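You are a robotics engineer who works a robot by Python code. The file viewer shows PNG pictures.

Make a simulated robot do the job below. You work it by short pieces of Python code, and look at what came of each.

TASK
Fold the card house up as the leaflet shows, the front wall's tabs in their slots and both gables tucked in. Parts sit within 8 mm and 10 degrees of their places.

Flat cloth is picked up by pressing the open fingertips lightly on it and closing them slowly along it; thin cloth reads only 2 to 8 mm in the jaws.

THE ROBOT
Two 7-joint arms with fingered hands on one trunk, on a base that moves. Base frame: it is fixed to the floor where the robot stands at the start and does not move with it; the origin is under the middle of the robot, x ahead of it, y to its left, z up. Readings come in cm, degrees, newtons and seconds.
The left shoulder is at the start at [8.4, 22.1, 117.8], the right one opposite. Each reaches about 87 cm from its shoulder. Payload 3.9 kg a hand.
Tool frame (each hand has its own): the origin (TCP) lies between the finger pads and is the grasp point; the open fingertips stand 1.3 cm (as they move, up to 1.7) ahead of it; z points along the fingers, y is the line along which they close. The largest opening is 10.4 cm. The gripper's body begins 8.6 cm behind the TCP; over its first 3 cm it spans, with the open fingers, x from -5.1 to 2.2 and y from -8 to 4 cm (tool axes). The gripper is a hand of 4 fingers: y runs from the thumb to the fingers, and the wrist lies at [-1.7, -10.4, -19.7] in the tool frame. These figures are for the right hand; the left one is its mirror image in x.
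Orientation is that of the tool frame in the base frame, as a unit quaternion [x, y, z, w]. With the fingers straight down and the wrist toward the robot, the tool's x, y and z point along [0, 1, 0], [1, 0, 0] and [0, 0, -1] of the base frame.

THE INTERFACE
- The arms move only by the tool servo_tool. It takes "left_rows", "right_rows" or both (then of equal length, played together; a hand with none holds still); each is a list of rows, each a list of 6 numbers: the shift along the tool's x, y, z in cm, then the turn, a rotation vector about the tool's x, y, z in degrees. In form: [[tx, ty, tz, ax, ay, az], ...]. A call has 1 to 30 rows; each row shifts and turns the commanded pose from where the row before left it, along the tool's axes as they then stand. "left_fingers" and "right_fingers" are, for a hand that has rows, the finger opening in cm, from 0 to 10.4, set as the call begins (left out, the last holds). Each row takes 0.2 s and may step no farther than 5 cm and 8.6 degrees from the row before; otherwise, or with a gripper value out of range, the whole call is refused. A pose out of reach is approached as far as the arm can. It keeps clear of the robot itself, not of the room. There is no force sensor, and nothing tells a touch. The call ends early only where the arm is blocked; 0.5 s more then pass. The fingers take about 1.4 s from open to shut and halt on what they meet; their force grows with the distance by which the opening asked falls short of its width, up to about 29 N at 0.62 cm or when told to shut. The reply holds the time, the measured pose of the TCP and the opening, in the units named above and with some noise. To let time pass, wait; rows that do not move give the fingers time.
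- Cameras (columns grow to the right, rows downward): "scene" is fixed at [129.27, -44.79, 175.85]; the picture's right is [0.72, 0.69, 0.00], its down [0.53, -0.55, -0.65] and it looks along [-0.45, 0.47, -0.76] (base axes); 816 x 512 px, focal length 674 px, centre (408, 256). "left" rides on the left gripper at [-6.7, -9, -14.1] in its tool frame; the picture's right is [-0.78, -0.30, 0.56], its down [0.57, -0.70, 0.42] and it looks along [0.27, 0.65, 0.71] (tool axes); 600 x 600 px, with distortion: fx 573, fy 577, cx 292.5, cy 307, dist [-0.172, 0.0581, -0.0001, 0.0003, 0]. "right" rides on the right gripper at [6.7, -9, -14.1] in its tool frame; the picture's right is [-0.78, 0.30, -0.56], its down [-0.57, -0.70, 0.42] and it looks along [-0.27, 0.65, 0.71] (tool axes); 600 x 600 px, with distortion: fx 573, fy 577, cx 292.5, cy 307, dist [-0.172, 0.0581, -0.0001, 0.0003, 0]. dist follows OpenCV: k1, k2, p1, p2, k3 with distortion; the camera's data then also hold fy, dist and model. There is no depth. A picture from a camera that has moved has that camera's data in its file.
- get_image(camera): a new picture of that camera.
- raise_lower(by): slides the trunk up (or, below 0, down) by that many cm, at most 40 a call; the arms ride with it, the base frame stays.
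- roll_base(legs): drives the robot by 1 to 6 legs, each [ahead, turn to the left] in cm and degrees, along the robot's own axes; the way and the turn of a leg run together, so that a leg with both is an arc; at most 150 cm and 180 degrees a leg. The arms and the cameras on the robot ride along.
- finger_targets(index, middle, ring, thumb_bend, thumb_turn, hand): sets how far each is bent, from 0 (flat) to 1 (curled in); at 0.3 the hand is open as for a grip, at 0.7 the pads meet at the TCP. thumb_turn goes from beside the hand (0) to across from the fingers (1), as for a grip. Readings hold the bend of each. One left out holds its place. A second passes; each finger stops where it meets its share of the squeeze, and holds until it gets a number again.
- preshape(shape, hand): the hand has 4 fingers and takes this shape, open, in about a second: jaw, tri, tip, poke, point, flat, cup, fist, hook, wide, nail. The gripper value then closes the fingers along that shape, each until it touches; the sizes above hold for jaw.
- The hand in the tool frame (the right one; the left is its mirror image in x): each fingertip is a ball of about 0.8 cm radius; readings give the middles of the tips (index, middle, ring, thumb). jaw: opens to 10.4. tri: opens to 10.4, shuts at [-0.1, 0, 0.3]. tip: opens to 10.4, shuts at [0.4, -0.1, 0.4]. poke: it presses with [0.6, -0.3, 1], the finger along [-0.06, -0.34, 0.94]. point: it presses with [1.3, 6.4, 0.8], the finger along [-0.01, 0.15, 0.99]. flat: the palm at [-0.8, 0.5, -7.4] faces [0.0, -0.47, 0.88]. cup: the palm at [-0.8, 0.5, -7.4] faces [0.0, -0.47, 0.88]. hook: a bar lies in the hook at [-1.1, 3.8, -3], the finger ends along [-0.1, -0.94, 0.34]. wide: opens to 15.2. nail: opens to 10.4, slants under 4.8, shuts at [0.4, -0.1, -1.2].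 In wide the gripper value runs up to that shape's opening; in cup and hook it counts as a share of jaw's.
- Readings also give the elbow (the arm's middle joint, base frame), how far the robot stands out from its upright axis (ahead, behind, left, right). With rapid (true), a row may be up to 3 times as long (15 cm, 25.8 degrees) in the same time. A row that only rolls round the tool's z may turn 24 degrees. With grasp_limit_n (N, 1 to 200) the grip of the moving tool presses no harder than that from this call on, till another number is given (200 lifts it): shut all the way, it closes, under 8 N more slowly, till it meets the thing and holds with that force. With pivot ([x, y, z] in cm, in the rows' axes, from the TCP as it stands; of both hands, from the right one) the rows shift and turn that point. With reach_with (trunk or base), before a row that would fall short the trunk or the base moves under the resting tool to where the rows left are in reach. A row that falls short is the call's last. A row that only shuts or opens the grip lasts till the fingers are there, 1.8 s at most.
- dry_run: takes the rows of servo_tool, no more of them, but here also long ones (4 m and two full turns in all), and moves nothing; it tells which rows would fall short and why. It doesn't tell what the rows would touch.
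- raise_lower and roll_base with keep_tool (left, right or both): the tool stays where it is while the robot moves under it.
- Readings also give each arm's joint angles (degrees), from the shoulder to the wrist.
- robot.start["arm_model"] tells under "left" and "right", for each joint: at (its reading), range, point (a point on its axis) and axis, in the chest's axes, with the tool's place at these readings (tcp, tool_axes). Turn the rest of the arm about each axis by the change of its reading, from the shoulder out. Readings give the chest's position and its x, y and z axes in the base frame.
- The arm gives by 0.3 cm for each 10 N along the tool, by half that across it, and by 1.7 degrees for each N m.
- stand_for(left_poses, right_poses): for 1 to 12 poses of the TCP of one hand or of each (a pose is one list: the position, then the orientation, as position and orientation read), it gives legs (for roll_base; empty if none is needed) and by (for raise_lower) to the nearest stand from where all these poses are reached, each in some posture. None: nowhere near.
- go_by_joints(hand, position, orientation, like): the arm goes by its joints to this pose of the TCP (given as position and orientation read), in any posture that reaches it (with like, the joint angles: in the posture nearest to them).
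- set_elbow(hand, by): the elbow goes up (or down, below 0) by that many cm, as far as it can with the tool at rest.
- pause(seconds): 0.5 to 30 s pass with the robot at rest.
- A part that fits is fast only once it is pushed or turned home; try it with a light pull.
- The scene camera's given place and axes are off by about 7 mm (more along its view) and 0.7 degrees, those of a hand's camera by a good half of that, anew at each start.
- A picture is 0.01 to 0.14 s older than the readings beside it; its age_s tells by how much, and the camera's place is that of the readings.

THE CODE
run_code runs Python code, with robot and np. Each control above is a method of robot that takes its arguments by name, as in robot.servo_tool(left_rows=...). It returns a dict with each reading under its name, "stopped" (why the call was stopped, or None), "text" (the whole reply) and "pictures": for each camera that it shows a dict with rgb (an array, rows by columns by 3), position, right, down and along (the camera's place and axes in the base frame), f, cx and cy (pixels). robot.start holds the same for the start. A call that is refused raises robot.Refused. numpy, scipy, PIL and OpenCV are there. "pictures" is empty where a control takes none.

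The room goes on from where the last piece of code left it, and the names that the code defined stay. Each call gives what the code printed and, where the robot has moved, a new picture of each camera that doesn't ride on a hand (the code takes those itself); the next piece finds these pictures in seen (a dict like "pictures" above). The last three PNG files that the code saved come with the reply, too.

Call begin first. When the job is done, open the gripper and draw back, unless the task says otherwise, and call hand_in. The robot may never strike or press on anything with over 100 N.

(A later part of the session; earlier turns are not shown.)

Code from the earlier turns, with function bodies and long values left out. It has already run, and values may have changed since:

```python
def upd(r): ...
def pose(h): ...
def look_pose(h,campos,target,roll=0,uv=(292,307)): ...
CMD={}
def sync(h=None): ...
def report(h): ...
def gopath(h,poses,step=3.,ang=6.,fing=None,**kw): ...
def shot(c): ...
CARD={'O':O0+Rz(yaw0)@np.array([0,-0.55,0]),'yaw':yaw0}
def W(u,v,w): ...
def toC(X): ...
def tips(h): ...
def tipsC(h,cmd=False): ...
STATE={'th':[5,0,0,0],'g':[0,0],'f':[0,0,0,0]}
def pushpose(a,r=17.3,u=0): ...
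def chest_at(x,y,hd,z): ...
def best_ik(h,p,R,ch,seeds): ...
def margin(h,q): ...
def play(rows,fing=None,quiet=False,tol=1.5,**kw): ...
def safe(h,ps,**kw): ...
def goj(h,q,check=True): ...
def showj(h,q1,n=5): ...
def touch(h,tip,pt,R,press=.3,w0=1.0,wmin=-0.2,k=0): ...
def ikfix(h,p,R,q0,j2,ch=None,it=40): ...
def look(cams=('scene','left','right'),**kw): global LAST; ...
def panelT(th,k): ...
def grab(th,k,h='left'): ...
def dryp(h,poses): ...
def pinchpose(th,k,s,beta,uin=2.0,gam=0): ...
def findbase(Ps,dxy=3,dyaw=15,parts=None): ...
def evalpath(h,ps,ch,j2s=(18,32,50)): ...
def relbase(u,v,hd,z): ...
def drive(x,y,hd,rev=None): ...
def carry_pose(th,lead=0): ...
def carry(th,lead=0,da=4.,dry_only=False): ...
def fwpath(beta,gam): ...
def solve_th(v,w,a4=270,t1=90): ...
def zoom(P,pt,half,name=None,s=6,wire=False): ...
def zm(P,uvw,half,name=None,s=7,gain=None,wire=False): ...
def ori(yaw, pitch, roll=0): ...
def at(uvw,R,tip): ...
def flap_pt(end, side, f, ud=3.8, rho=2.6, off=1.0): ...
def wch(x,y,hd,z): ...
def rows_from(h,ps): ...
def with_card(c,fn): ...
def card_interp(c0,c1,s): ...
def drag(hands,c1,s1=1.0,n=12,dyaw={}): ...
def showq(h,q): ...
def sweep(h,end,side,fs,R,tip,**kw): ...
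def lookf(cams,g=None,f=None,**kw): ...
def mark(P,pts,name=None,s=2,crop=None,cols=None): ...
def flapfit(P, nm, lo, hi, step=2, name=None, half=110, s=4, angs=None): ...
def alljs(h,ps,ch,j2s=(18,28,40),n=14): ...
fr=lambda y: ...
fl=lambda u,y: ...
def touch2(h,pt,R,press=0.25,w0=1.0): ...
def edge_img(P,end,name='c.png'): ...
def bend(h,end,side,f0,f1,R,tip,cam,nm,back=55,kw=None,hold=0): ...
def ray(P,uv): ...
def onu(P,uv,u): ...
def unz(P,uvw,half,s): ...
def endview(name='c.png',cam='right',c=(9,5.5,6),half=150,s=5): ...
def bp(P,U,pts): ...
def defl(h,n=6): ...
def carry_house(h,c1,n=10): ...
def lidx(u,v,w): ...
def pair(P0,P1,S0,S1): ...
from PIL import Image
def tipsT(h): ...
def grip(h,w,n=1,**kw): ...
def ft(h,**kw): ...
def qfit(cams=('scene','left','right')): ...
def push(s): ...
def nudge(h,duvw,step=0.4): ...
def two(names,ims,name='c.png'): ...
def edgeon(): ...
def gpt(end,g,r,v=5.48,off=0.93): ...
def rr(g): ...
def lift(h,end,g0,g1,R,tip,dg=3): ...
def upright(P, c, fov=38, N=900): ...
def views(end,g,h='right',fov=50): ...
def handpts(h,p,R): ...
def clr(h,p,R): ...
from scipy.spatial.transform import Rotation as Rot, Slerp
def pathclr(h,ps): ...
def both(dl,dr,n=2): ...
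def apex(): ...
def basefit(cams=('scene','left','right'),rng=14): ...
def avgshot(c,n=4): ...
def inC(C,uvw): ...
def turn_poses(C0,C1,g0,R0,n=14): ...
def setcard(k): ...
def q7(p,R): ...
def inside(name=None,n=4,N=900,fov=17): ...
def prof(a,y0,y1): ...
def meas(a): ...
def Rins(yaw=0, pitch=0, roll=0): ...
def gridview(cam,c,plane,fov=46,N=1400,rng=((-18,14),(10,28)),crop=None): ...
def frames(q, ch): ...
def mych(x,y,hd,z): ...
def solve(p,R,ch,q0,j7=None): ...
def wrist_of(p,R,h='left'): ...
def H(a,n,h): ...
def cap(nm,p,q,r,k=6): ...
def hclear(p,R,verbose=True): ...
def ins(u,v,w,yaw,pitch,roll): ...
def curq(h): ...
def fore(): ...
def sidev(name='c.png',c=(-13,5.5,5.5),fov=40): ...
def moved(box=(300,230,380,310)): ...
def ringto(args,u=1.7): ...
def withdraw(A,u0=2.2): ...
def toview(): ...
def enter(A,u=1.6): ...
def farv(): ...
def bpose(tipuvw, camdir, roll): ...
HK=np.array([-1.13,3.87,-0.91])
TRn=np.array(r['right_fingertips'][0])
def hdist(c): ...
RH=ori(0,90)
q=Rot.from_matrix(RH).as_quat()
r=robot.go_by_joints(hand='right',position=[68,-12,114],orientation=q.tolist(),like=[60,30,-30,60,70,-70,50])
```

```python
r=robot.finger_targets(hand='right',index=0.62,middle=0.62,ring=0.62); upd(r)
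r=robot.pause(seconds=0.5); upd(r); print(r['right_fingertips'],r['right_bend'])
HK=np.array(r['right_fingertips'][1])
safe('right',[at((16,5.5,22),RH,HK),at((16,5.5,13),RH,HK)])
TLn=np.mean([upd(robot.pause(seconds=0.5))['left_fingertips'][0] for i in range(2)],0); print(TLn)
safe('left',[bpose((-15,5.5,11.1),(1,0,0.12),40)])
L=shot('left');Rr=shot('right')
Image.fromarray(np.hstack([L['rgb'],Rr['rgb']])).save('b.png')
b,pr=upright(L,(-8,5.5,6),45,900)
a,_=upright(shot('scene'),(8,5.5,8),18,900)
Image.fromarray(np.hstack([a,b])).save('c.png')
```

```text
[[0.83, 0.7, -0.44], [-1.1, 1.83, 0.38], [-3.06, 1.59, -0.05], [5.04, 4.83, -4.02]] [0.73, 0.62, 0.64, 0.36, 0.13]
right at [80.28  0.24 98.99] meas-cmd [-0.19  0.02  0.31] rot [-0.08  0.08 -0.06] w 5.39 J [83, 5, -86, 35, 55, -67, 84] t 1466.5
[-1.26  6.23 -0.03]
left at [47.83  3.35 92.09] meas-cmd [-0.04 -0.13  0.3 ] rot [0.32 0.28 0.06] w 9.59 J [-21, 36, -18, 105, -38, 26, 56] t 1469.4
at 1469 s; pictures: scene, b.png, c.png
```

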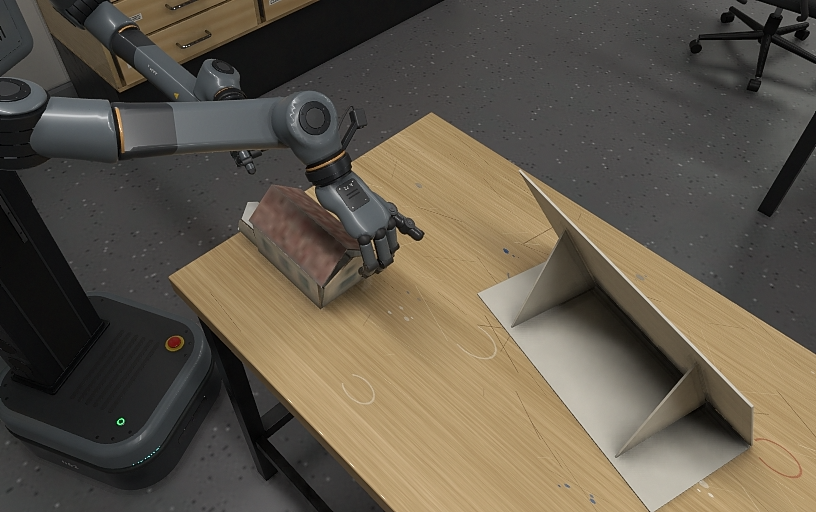

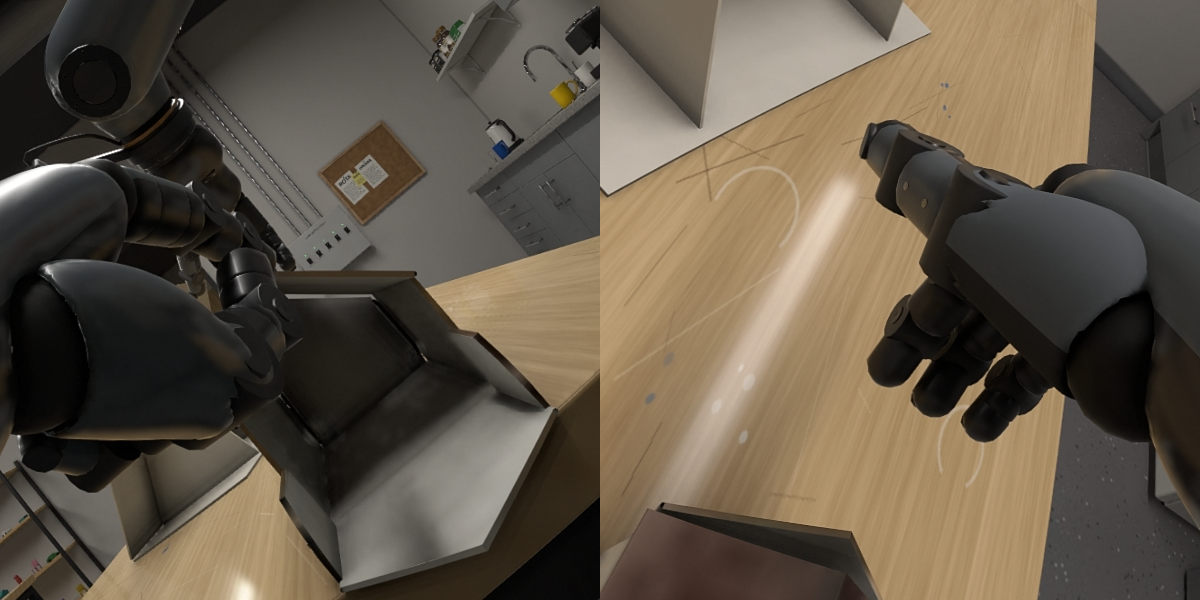

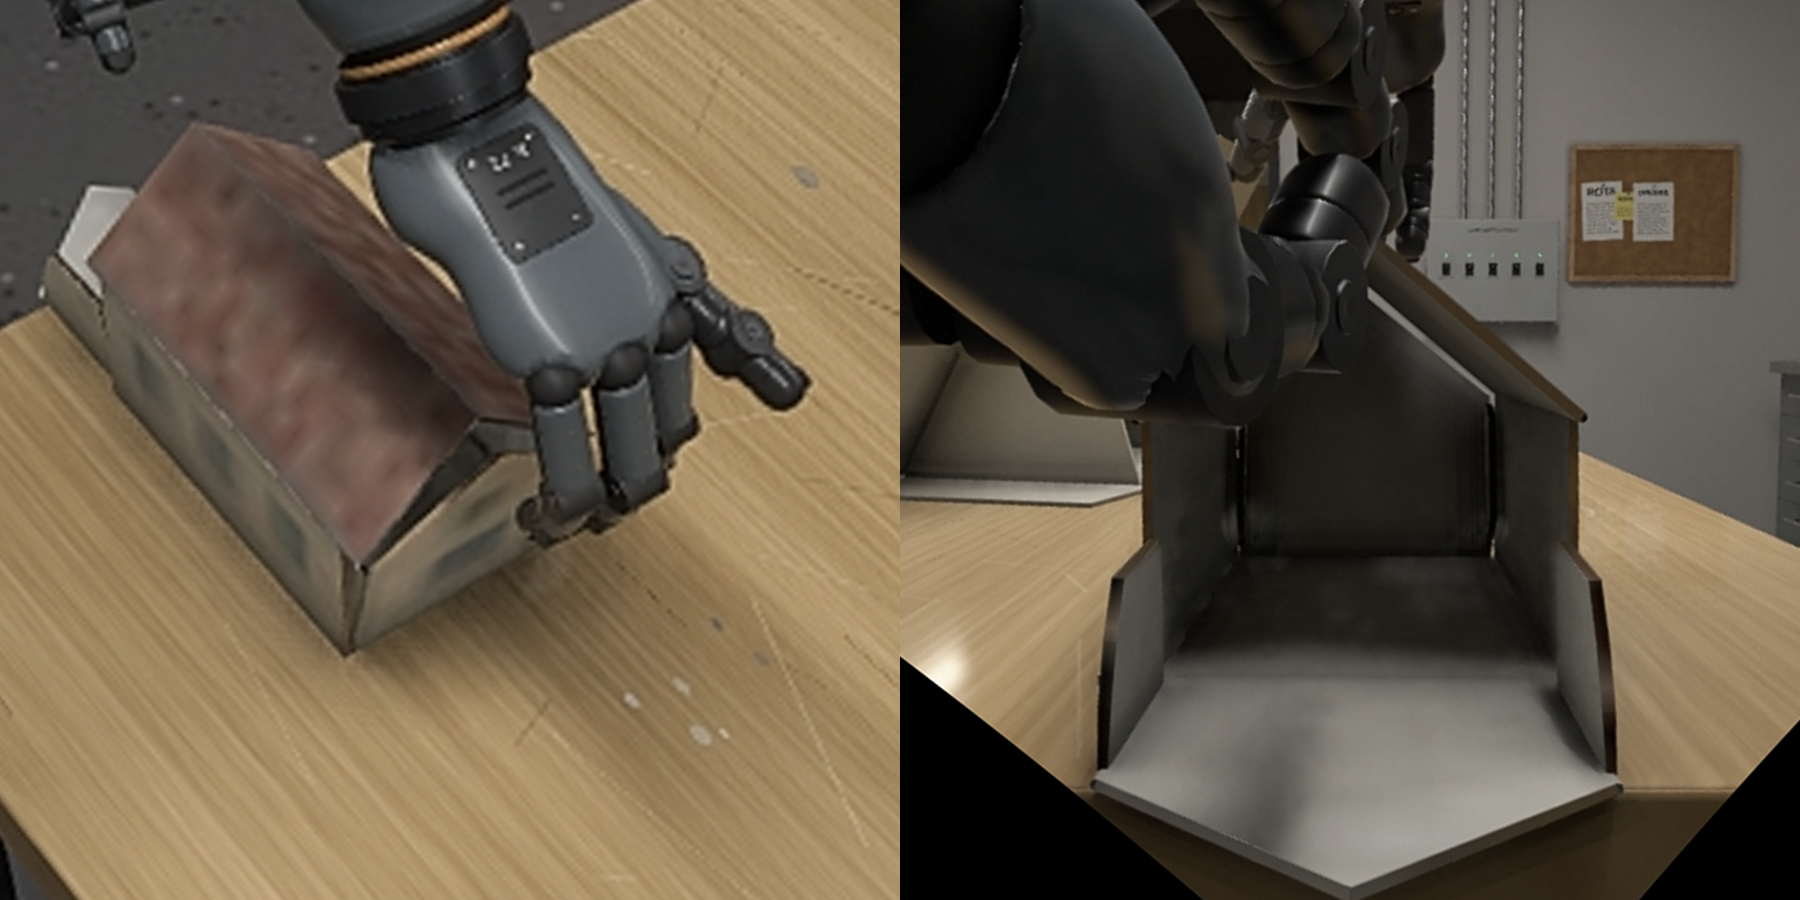

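```python
ft('right',index=0.56,ring=0.56,middle=0.62)
HK=np.mean([upd(robot.pause(seconds=0.5))['right_fingertips'][1] for i in range(2)],0); print(HK,tips('right'))
gopath('left',[bpose((-11.5,5.5,11.1),(1,0,0.12),40)],step=1.0)
gopath('left',[bpose((-10.7,5.5,11.1),(1,0,0.12),40)],step=0.4)
gopath('right',[at((14.5,5.5,7.5),RH,HK)],step=1.5)
gopath('right',[at((11.9,5.5,7.5),RH,HK)],step=0.8)
upd(robot.pause(seconds=0.5))
print(np.round(tipsC('left'),2).tolist(),np.round(tipsC('right'),2).tolist())
def v2():
    L=avgshot('left',3); Rr=shot('right')
    b,pr=upright(L,(7,5.5,5),23,900); b=np.clip(255*(b/255.*1.6)**0.6,0,255).astype(np.uint8)
    a,_=upright(shot('scene'),(7,5.5,7),13,900)
    Image.fromarray(np.hstack([a,b])).save('c.png')
    return L,Rr
L,Rr=v2()
Image.fromarray(np.hstack([L['rgb'],Rr['rgb']])).save('b.png')
```

```text
[0.56, 0.62, 0.56, 0.36, 0.13] [[16.75, 7.6, 13.19], [15.97, 5.56, 13.14], [16.74, 3.46, 13.42], [18.99, 11.71, 17.53]]
[-1.1   1.83  0.38] [[ 0.94  2.6   0.33]
 [-1.1   1.83  0.38]
 [-3.2   2.6   0.1 ]
 [ 5.04  4.83 -4.02]]
left at [51.47  3.17 91.77] meas-cmd [ 0.11 -0.12 -0.02] rot [0.41 0.34 0.09] w 9.59 J [-15, 34, -20, 100, -39, 24, 58] t 1472.9
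left at [52.05  3.21 91.81] meas-cmd [-0.11 -0.04  0.02] rot [0.41 0.34 0.09] w 9.59 J [-14, 34, -20, 99, -39, 24, 58] t 1473.6
right at [79.01  0.23 93.37] meas-cmd [ 0.04 -0.08  0.19] rot [-0.16  0.   -0.06] w 5.03 J [78, 0, -88, 29, 52, -63, 87] t 1474.8
right at [76.44  0.39 93.2 ] meas-cmd [ 0.06 -0.06  0.02] rot [-0.08  0.08 -0.06] w 5.03 J [76, 7, -87, 44, 48, -68, 94] t 1476.2
[[-10.8, 5.43, 11.12], [-18.65, 9.99, 9.88], [-18.81, 12.12, 10.16], [-14.87, 5.97, 10.52]] [[12.75, 7.49, 7.58], [11.97, 5.45, 7.53], [12.74, 3.35, 7.81], [14.99, 11.59, 11.92]]
at 1477 s; pictures: scene, c.png, b.png
```

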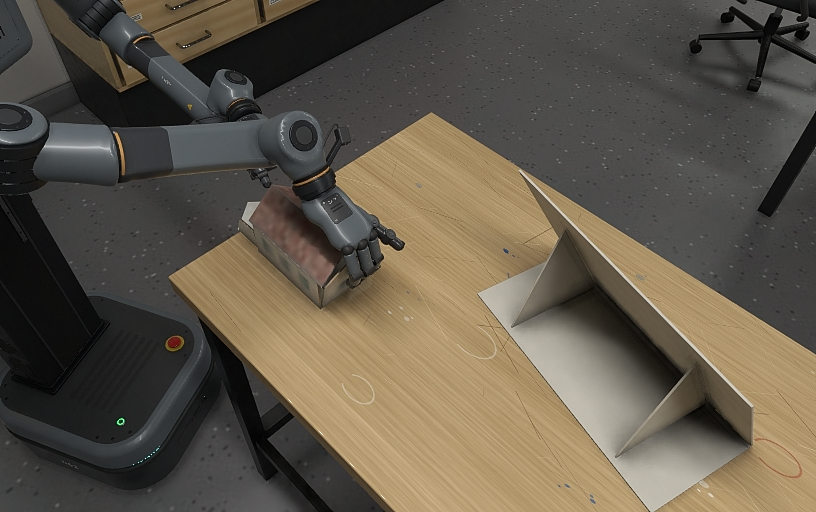

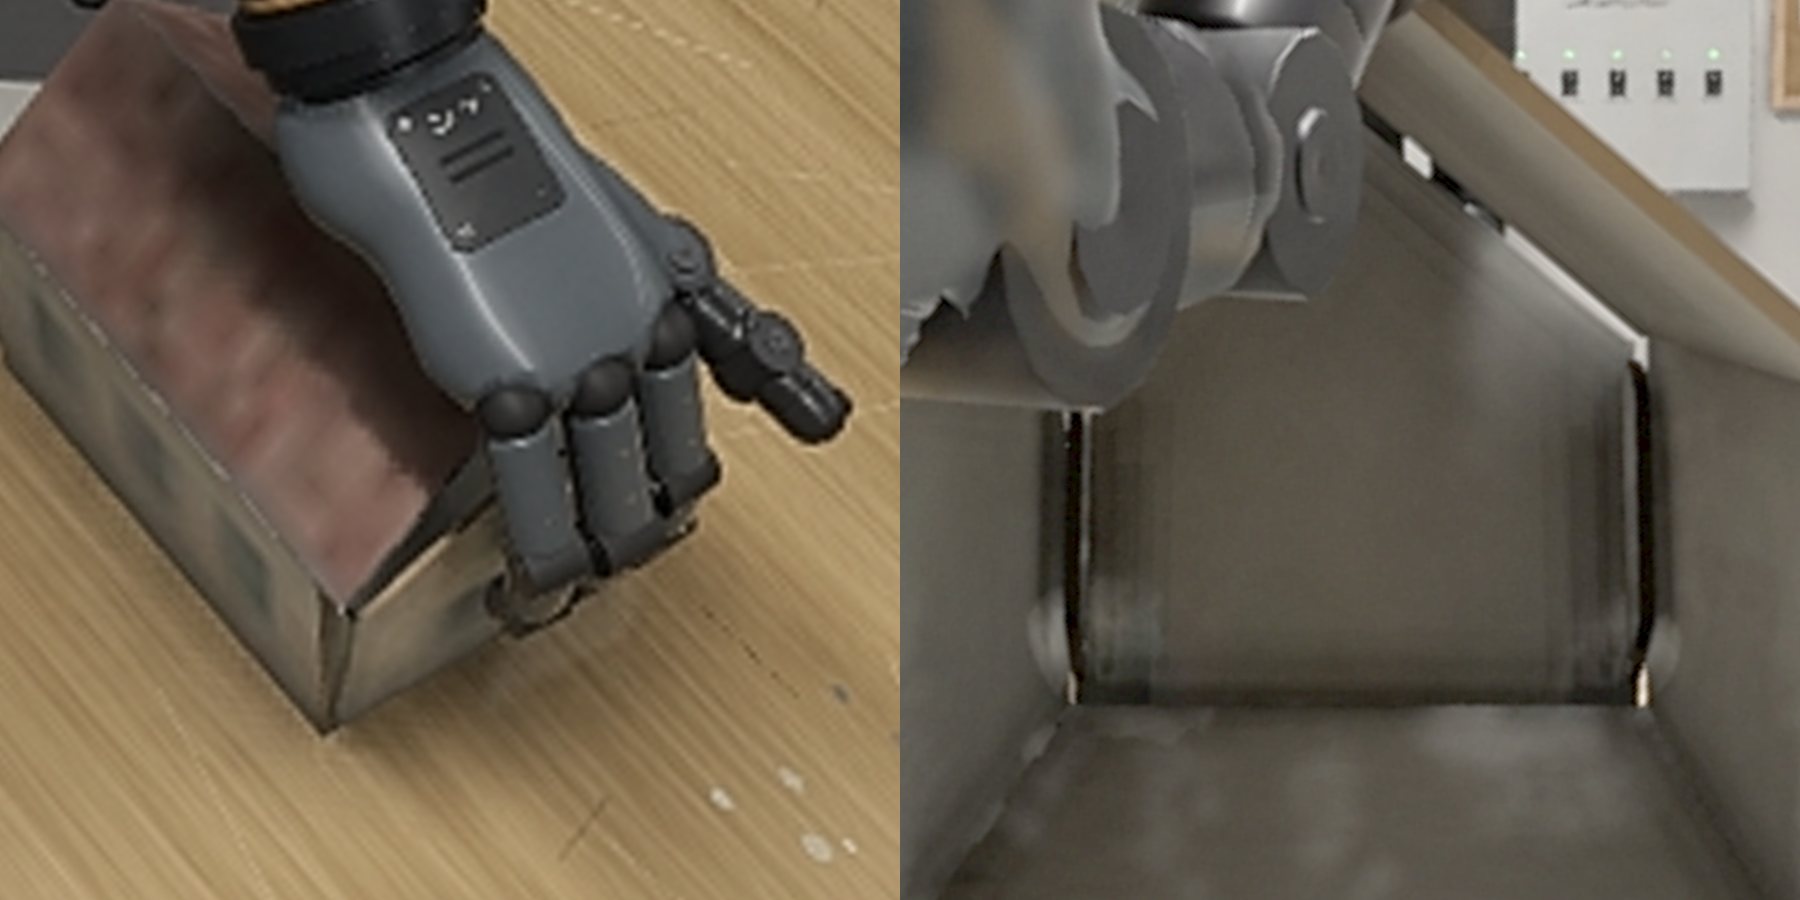

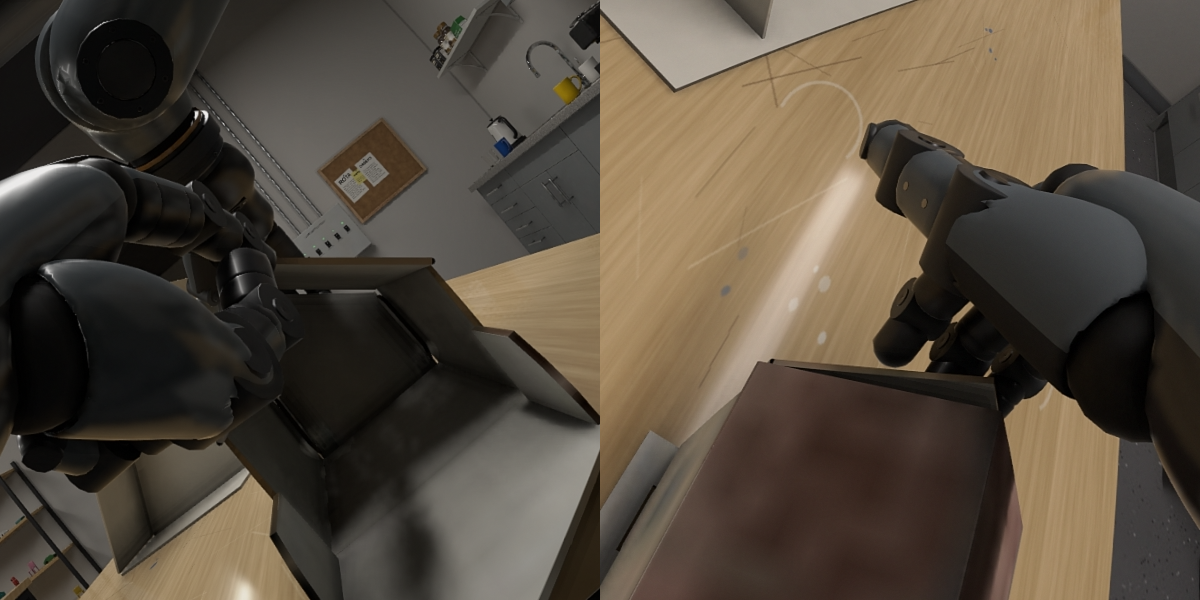

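```python
def both2(dl,dr,n=2,il=0,ir=1,k=2):
    rows={}
    for h,d in [('left',dl),('right',dr)]:
        p,R=CMD[h]; dw=W(*d)-W(0,0,0); t=R.T@dw/n
        rows[h+'_rows']=[list(t)+[0,0,0]]*n
        CMD[h]=(p+dw,R)
    r=robot.servo_tool(**rows); upd(r)
    if r['stopped']: print('STOPPED',r['stopped'])
    A=[];B=[];DL=[];DR=[];TT=[]
    for i in range(k):
        r=robot.pause(seconds=0.5); upd(r)
        A.append(tipsC('left')[il]);B.append(tipsC('right')[ir]);TT.append(np.r_[tips('left')[il],tips('right')[ir]])
        DL.append(toC(pose('left')[0])-toC(CMD['left'][0])); DR.append(toC(pose('right')[0])-toC(CMD['right'][0]))
    A=np.mean(A,0);B=np.mean(B,0)
    print('L',np.round(A,2),'R',np.round(B,2),'span %.2f'%abs(B[0]-A[0]),'dL',np.round(np.mean(DL,0),2),'dR',np.round(np.mean(DR,0),2),'tipsT',np.round(np.mean(TT,0),2))
def fv(N=450):
    L=avgshot('left',2); Rr=shot('right')
    b,pr=upright(L,(7,5.5,4),19,N); b=np.clip(255*(b/255.*1.6)**0.6,0,255).astype(np.uint8)
    a,_=upright(Rr,(9.5,7.5,9),26,N); a=np.clip(255*(a/255.)**0.6,0,255).astype(np.uint8)
    return np.vstack([a,b])
ims=[]
both2((0.25,0,0),(-0.6,0,0)); ims.append(fv())
both2((0,0,0),(-0.4,0,0)); ims.append(fv())
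both2((0,0,0),(-0.35,0,0)); ims.append(fv())
both2((0,0,0),(-0.3,0,0)); ims.append(fv())
Image.fromarray(np.hstack(ims)).save('c.png')
```

```text
L [-10.57   5.37  11.26] R [11.23  5.48  7.66] span 21.80 dL [-0.19 -0.04  0.1 ] dR [-0.09 -0.02  0.06] tipsT [-1.29  6.34 -0.02 -1.1   1.85  0.28]
L [-10.58   5.36  11.24] R [10.92  5.61  7.62] span 21.50 dL [-0.15 -0.07  0.1 ] dR [0.   0.11 0.17] tipsT [-1.3   6.3  -0.05 -1.1   1.85  0.43]
L [-10.57   5.38  11.19] R [10.63  5.46  7.57] span 21.20 dL [-0.15 -0.07  0.1 ] dR [-0.09 -0.07  0.15] tipsT [-1.28  6.26 -0.   -1.08  2.    0.46]
L [-10.48   5.4   11.2 ] R [10.21  5.52  7.65] span 20.69 dL [-0.13 -0.07  0.08] dR [-0.12  0.02  0.11] tipsT [-1.24  6.32  0.02 -1.1   1.9   0.34]
at 1486 s; pictures: scene, c.png
```

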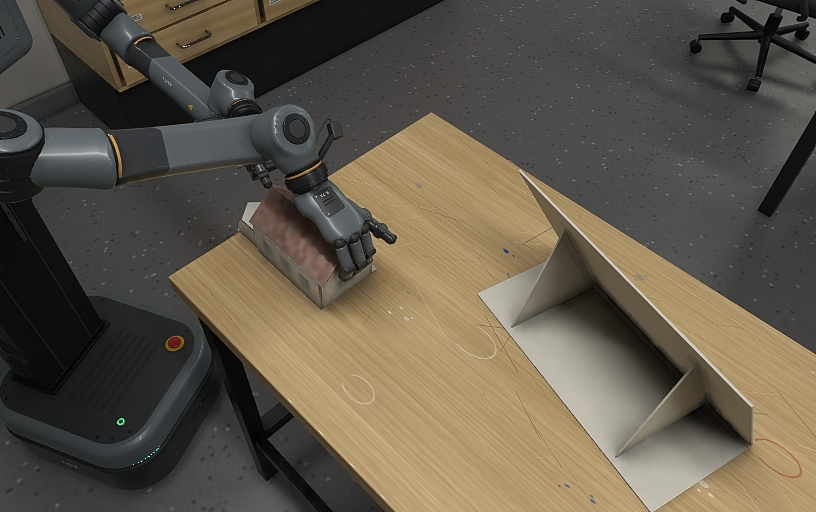

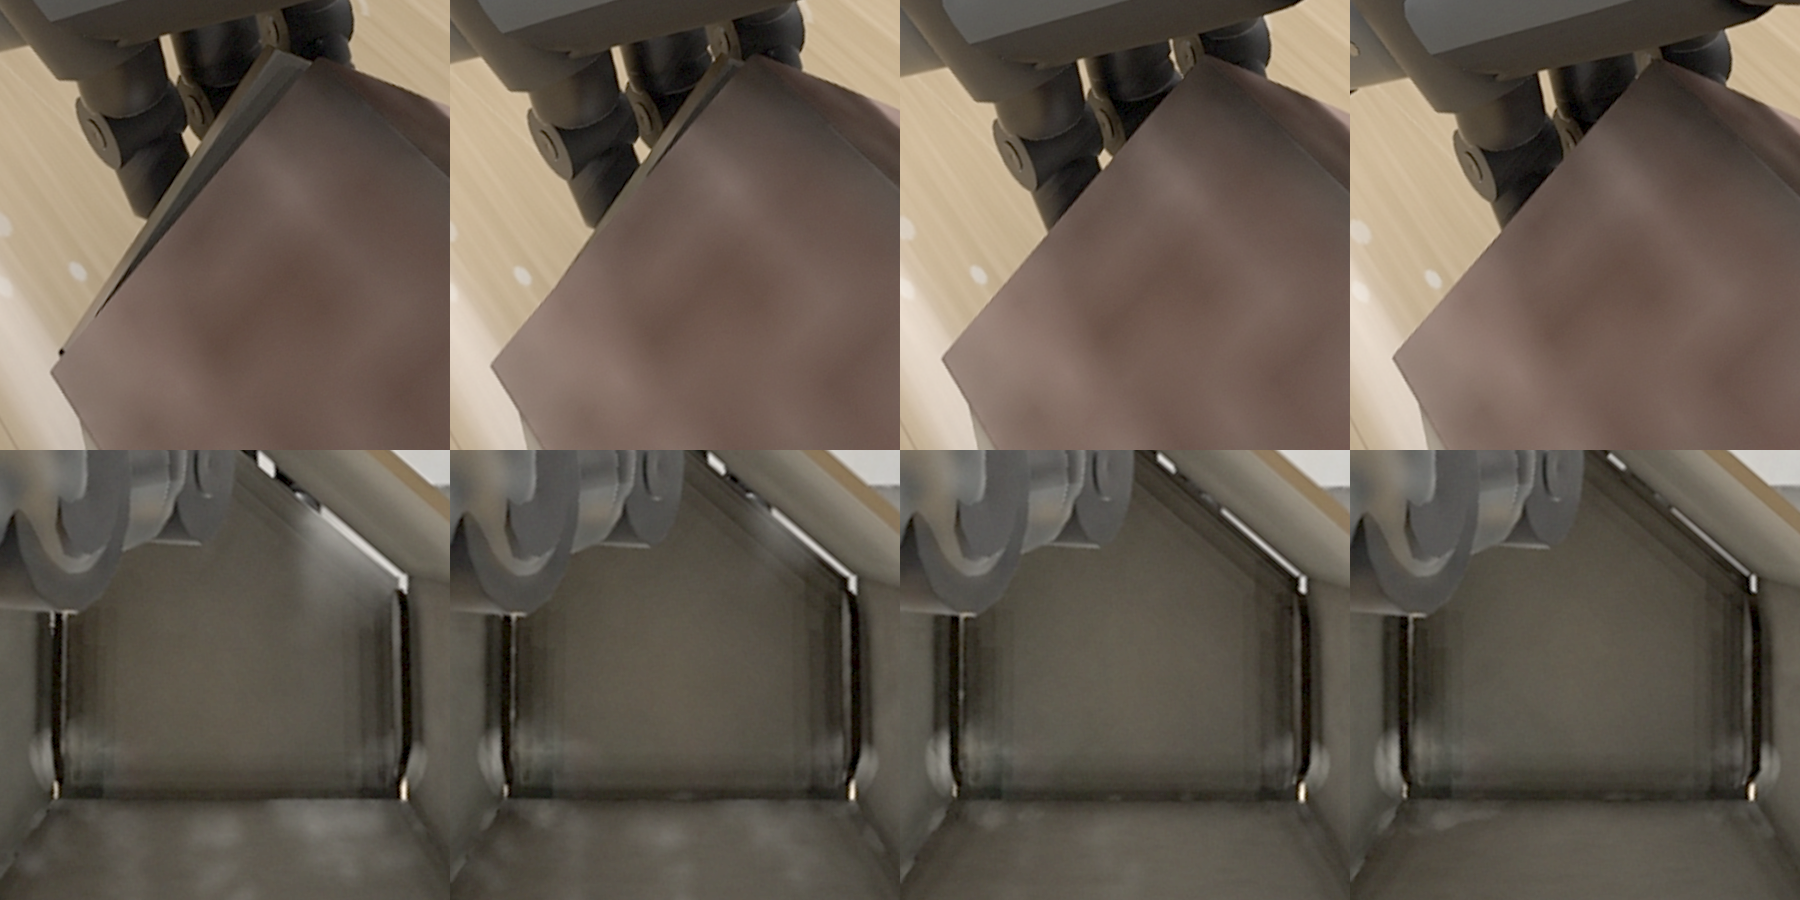

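```python
ims=[]
for i in range(4):
    both2((0,0,0),(-0.15,0,0),k=3); ims.append(fv())
Image.fromarray(np.hstack(ims)).save('c.png')
```

```text
L [-10.5   5.4  11.2] R [10.11  5.5   7.49] span 20.61 dL [-0.15 -0.07  0.09] dR [0.   0.02 0.08] tipsT [-1.24  6.32  0.02 -1.12  1.84  0.48]
L [-10.6    5.44  11.15] R [10.09  5.55  7.62] span 20.69 dL [-0.15 -0.06  0.08] dR [0.03 0.07 0.14] tipsT [-1.23  6.21 -0.03 -1.12  1.94  0.4 ]
L [-10.48   5.38  11.22] R [9.82 5.63 7.6 ] span 20.31 dL [-0.13 -0.07  0.08] dR [0.07 0.06 0.06] tipsT [-1.26  6.34  0.   -1.03  1.79  0.34]
L [-10.49   5.38  11.22] R [9.58 5.74 7.59] span 20.07 dL [-0.14 -0.07  0.08] dR [-0.03  0.17  0.05] tipsT [-1.26  6.34  0.   -1.03  1.79  0.34]
at 1495 s; pictures: scene, c.png
```

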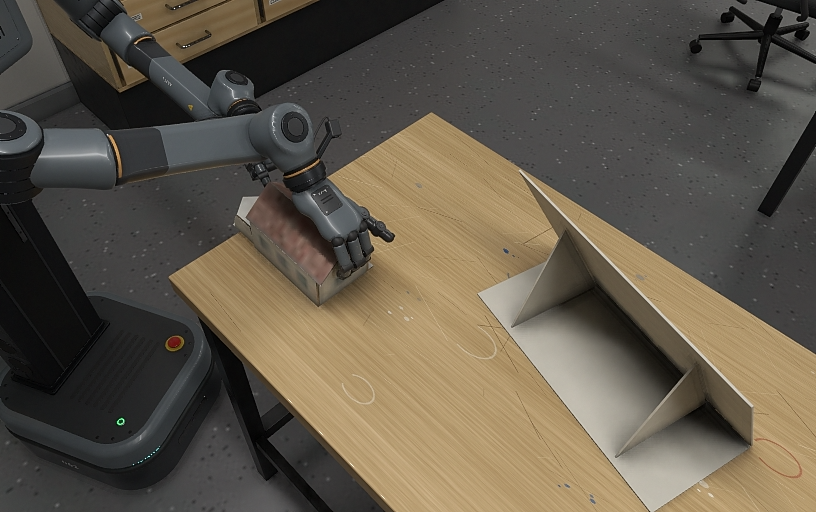

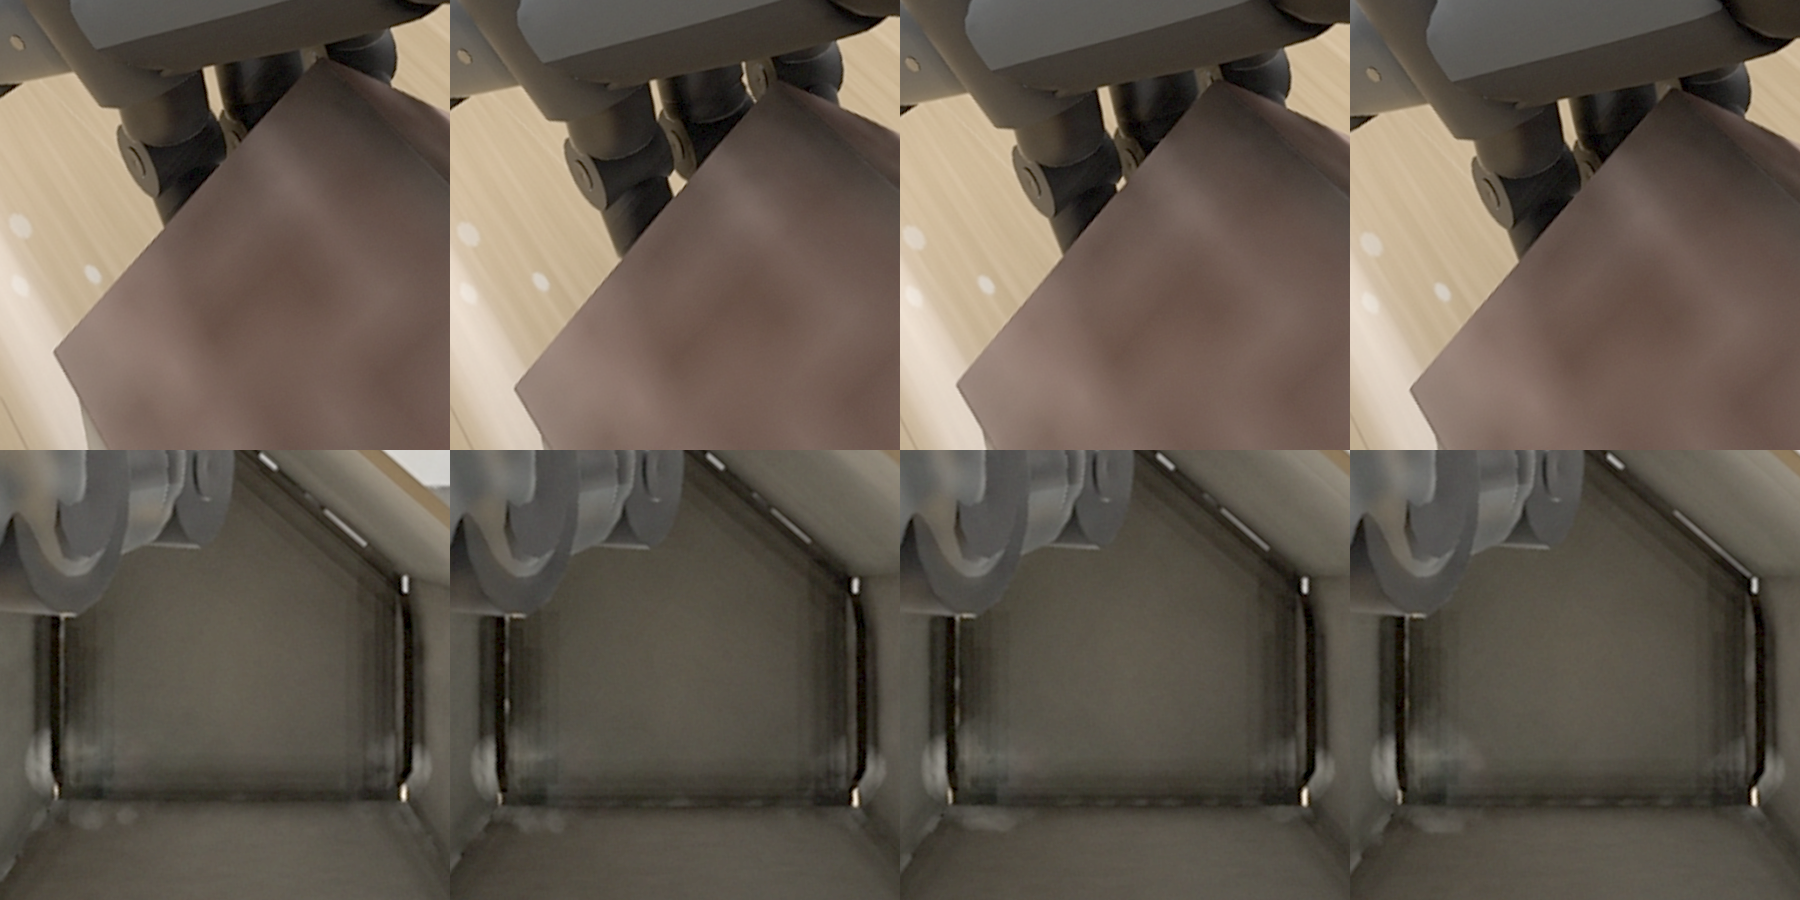

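```python
S=shot('scene');L=avgshot('left',2);Rr=shot('right')
a,pr=upright(S,(-3,5.5,5),17,900)
b,pr2=upright(L,(-8,5.5,6),55,900)
from PIL import ImageDraw
def mark(im,pr,pts,col=(255,0,0)):
    I=Image.fromarray(im); d=ImageDraw.Draw(I)
    for p in pts:
        x,y=pr(p); d.ellipse([x-3,y-3,x+3,y+3],outline=col)
    return np.array(I)
KP=[(8.65,0,0),(-8.65,0,0),(9.7,0,6.95),(-9.7,0,6.95),(9.7,5.5,11.6),(-9.7,5.5,11.6),(-9.7,11,6.95),(9.7,11,6.95),(-19.8,5.48,0),(-8.65,11,0),(8.65,11,0)]
Image.fromarray(np.hstack([mark(a,pr,KP),mark(b,pr2,KP)])).save('c.png')
Image.fromarray(np.hstack([L['rgb'],Rr['rgb']])).save('b.png')
```

```text
at 1495 s; pictures: c.png, b.png
```

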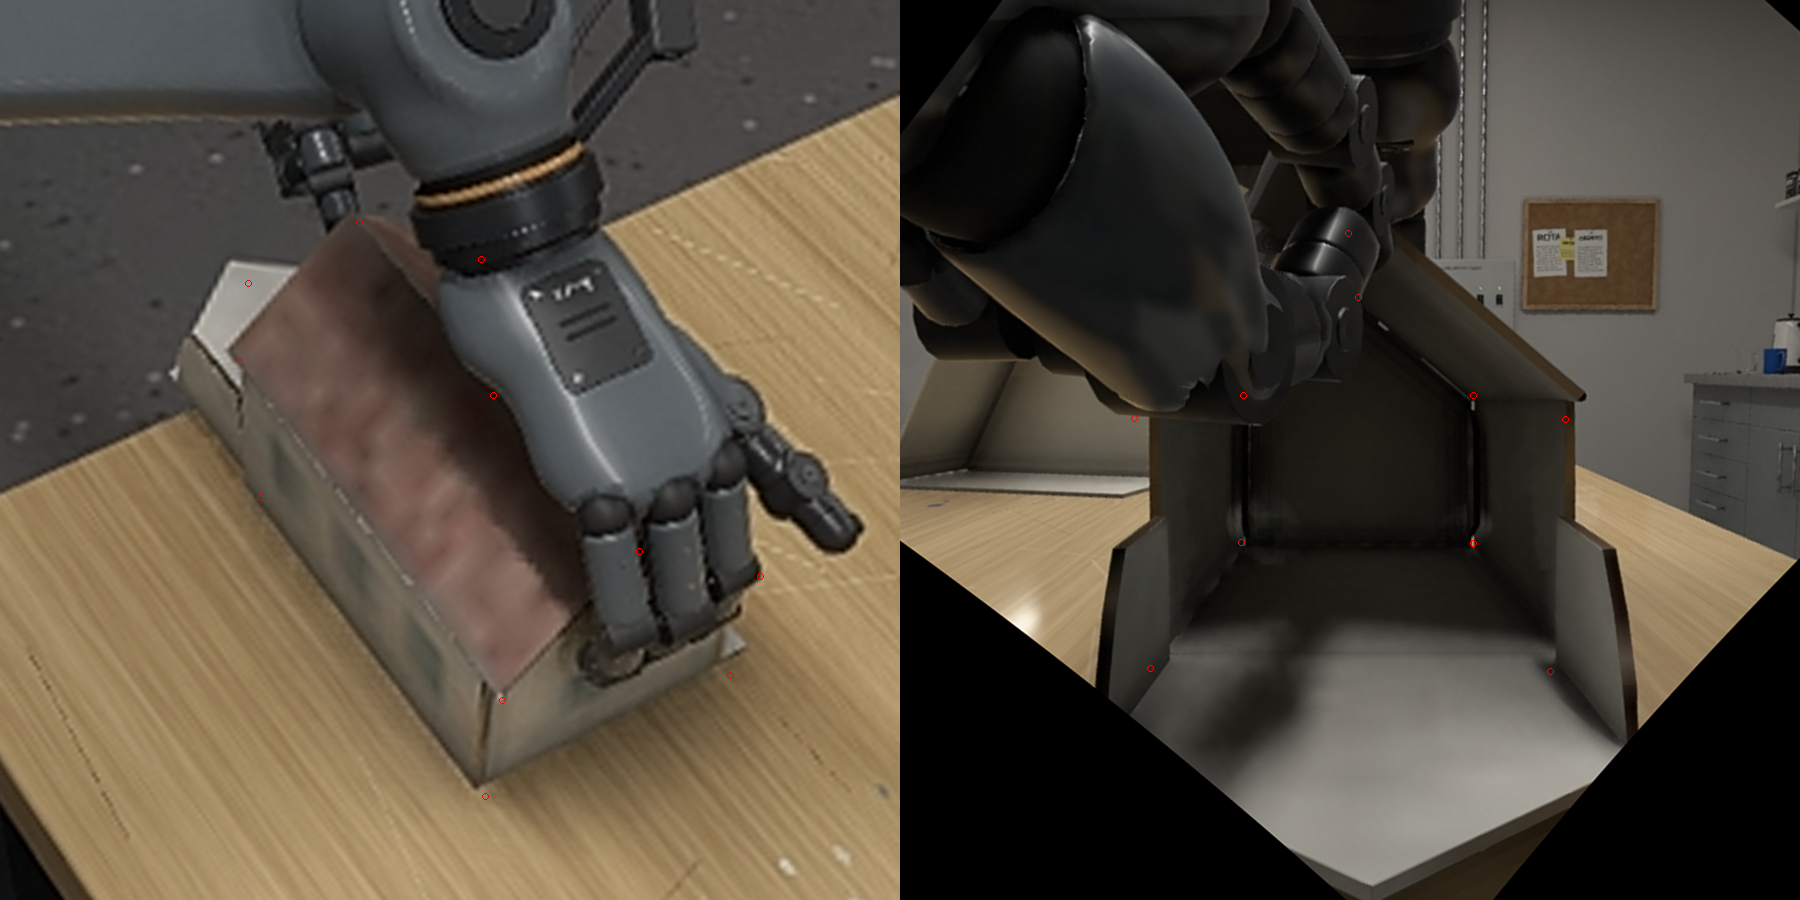

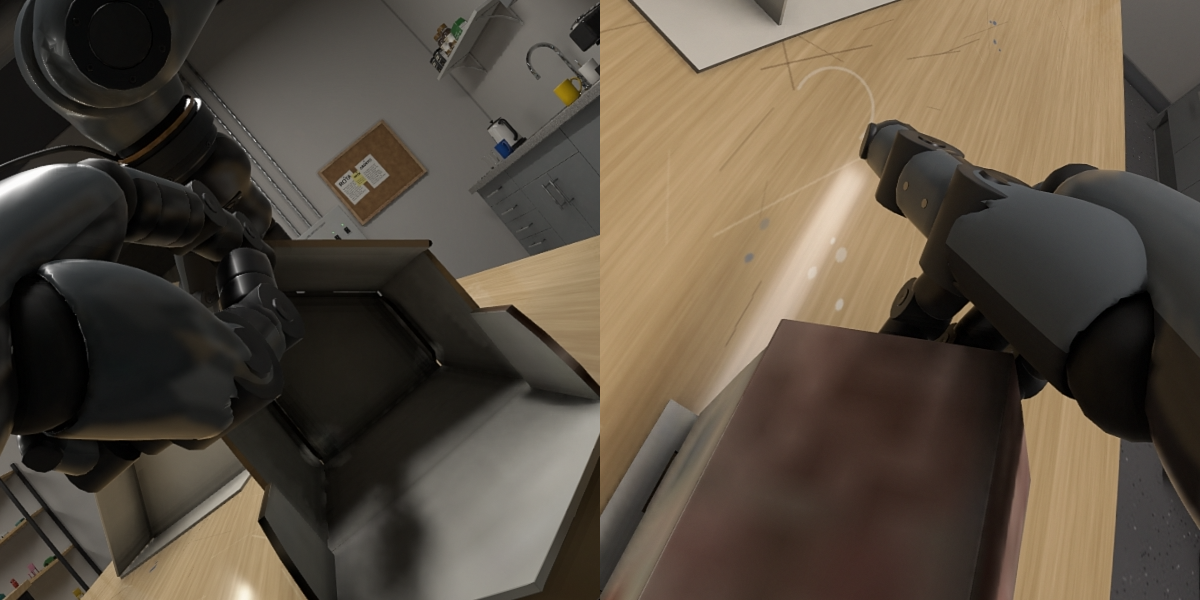

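```python
nudge('right',(1.6,0,0),step=0.4)
nudge('left',(-0.3,0,-0.7),step=0.2)
nudge('left',(-2.5,0,0),step=0.5)
upd(robot.pause(seconds=0.5))
S=shot('scene');L=avgshot('left',2);Rr=shot('right')
a,pr=upright(S,(-3,5.5,5),17,900)
b,pr2=upright(L,(-8,5.5,6),55,900)
Image.fromarray(np.hstack([mark(a,pr,KP),mark(b,pr2,KP)])).save('c.png')
Image.fromarray(np.hstack([L['rgb'],Rr['rgb']])).save('b.png')
```

```text
right at [75.69  0.71 93.31] meas-cmd [-0.04  0.22  0.13] rot [-0.08  0.08 -0.06] w 5.03 J [76, 7, -86, 47, 46, -70, 95] t 1496.2
left at [52.07  3.11 91.23] meas-cmd [-0.04 -0.14  0.14] rot [ 0.33  0.1  -0.02] w 9.62 J [-14, 33, -20, 98, -39, 25, 57] t 1497.3
left at [49.56  3.33 91.16] meas-cmd [-0.06 -0.06  0.07] rot [ 0.33  0.1  -0.02] w 9.62 J [-18, 34, -19, 101, -39, 26, 56] t 1498.8
at 1499 s; pictures: scene, c.png, b.png
```

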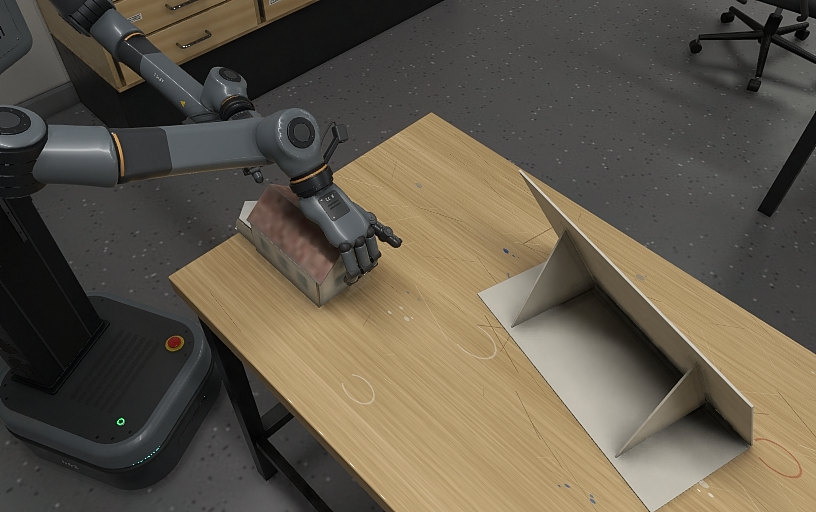

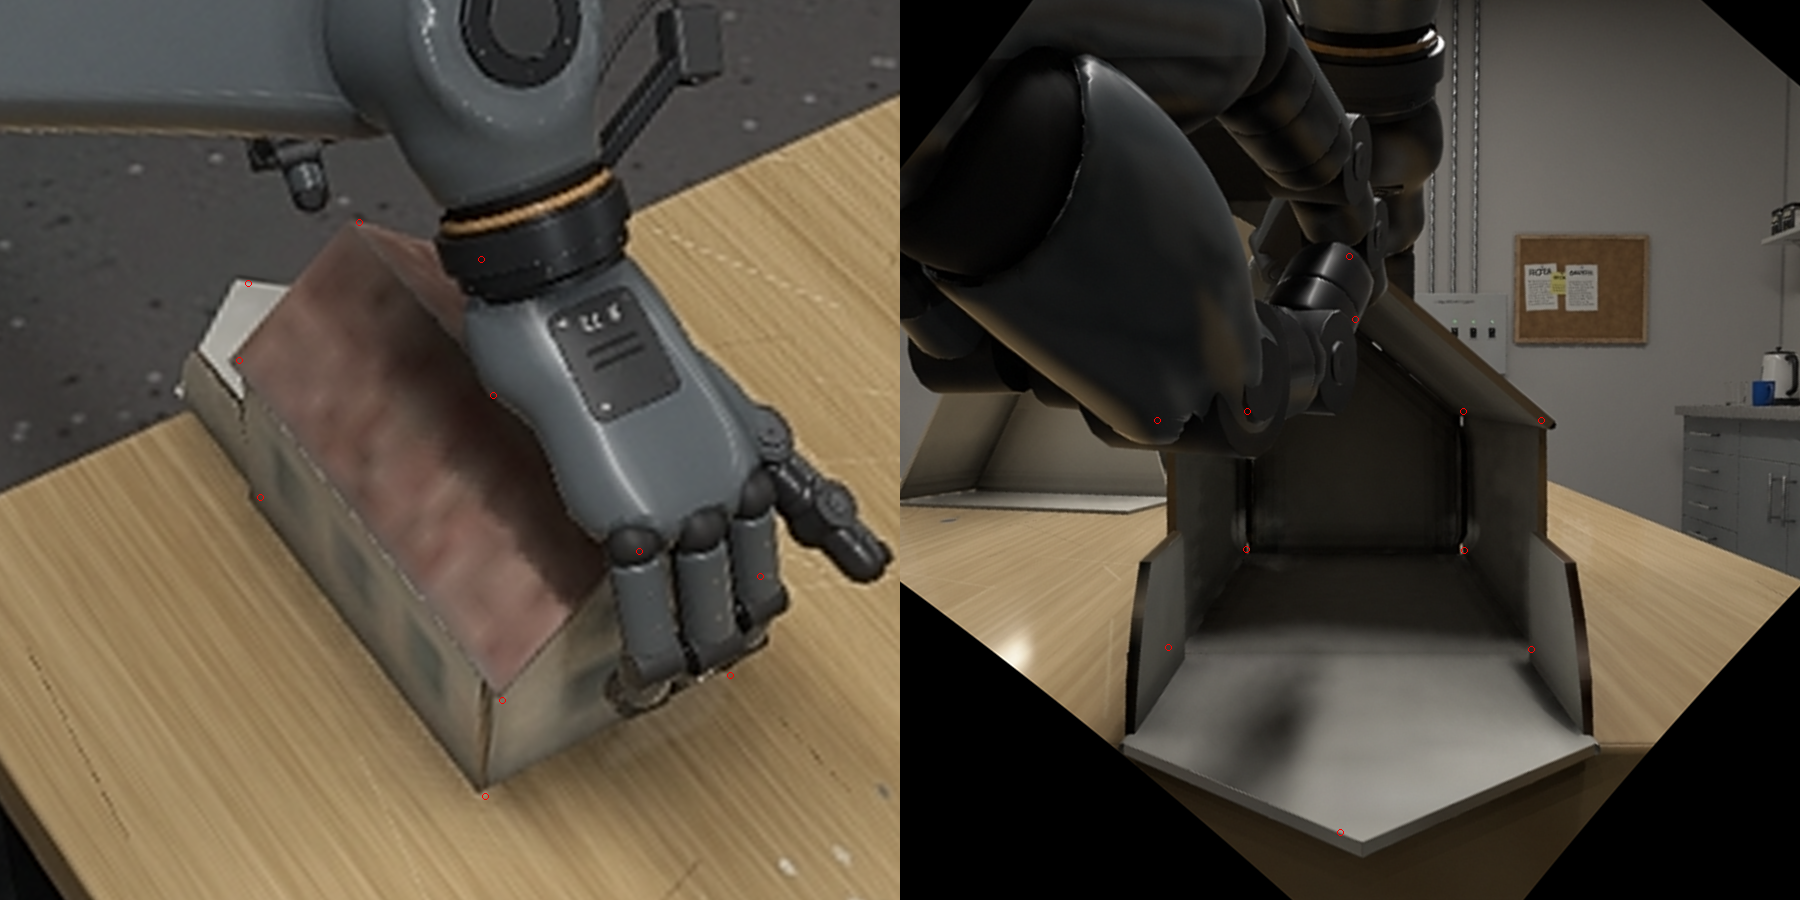

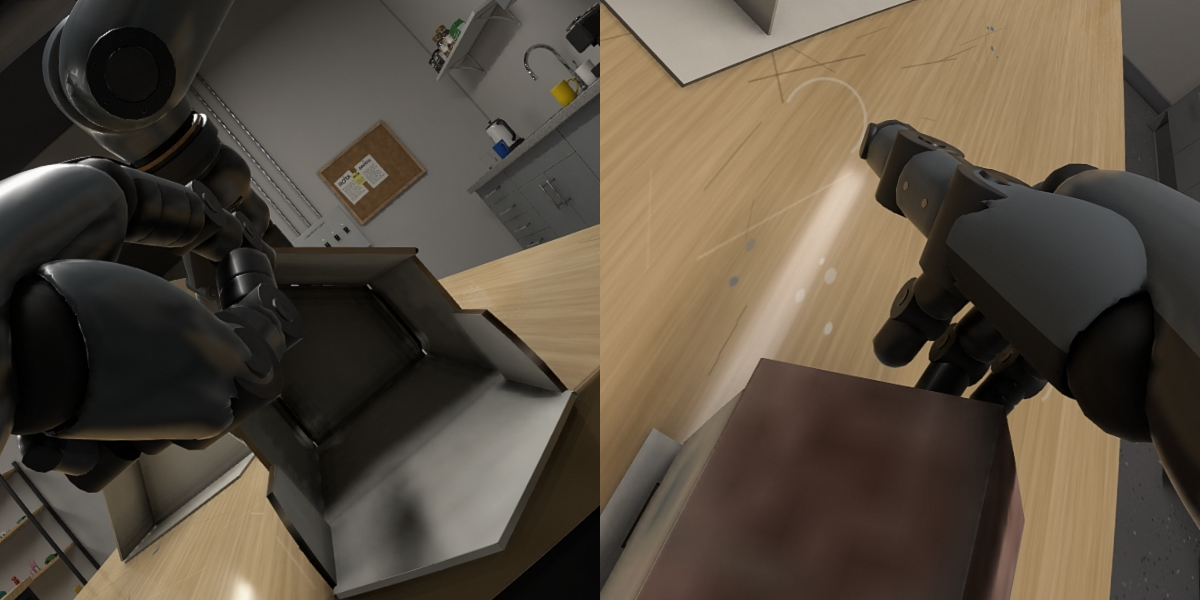

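```python
gopath('right',[at((15,5.5,7.5),RH,HK),at((16,5.5,20),RH,HK)],step=2)
peL=look_pose('left',W(-41,5.5,10),W(-10,5.5,4),30,(430,240))
safe('left',[peL])
upd(robot.pause(seconds=0.5))
STATE['g'][1]=87
basefit(('scene','left','right'),rng=8); print(CARD,STATE)
a,pr,_=inside('c.png',N=1400,fov=23); meas(a)
```

```text
right at [ 80.44   0.17 105.75] meas-cmd [-0.03 -0.05  0.07] rot [ 0.08  0.08 -0.06] w 5.03 J [89, 12, -86, 44, 61, -73, 85] t 1501.5
left at [41.51  7.38 89.71] meas-cmd [-0.   -0.23  0.19] rot [ 0.28 -0.15 -0.02] w 9.62 J [-34, 37, -13, 112, -35, 15, 64] t 1502.8
FIT O [65.76 -5.73 85.3 ] yaw -2.6 th [89.  51.5 79.8 43.7] cum [ 89.  140.6 220.4 264.1] g [-0. 87.] f [93. 94. 92. 92.] tip [11.63 -0.  ] score 192
th fit [89.  51.5 79.8 43.7]
{'O': array([65.76, -5.73, 85.3 ]), 'yaw': np.float64(-2.6354446940485525)} {'th': array([90.3, 50. , 80. , 50. ]), 'g': array([-0.09, 87.  ]), 'f': array([93. , 93.5, 92.5, 92. ])}
flap edges 333 1065 gap 732 walls 101 1291 width 1190
at 1503 s; pictures: scene, a.png, b.png, c.png
```

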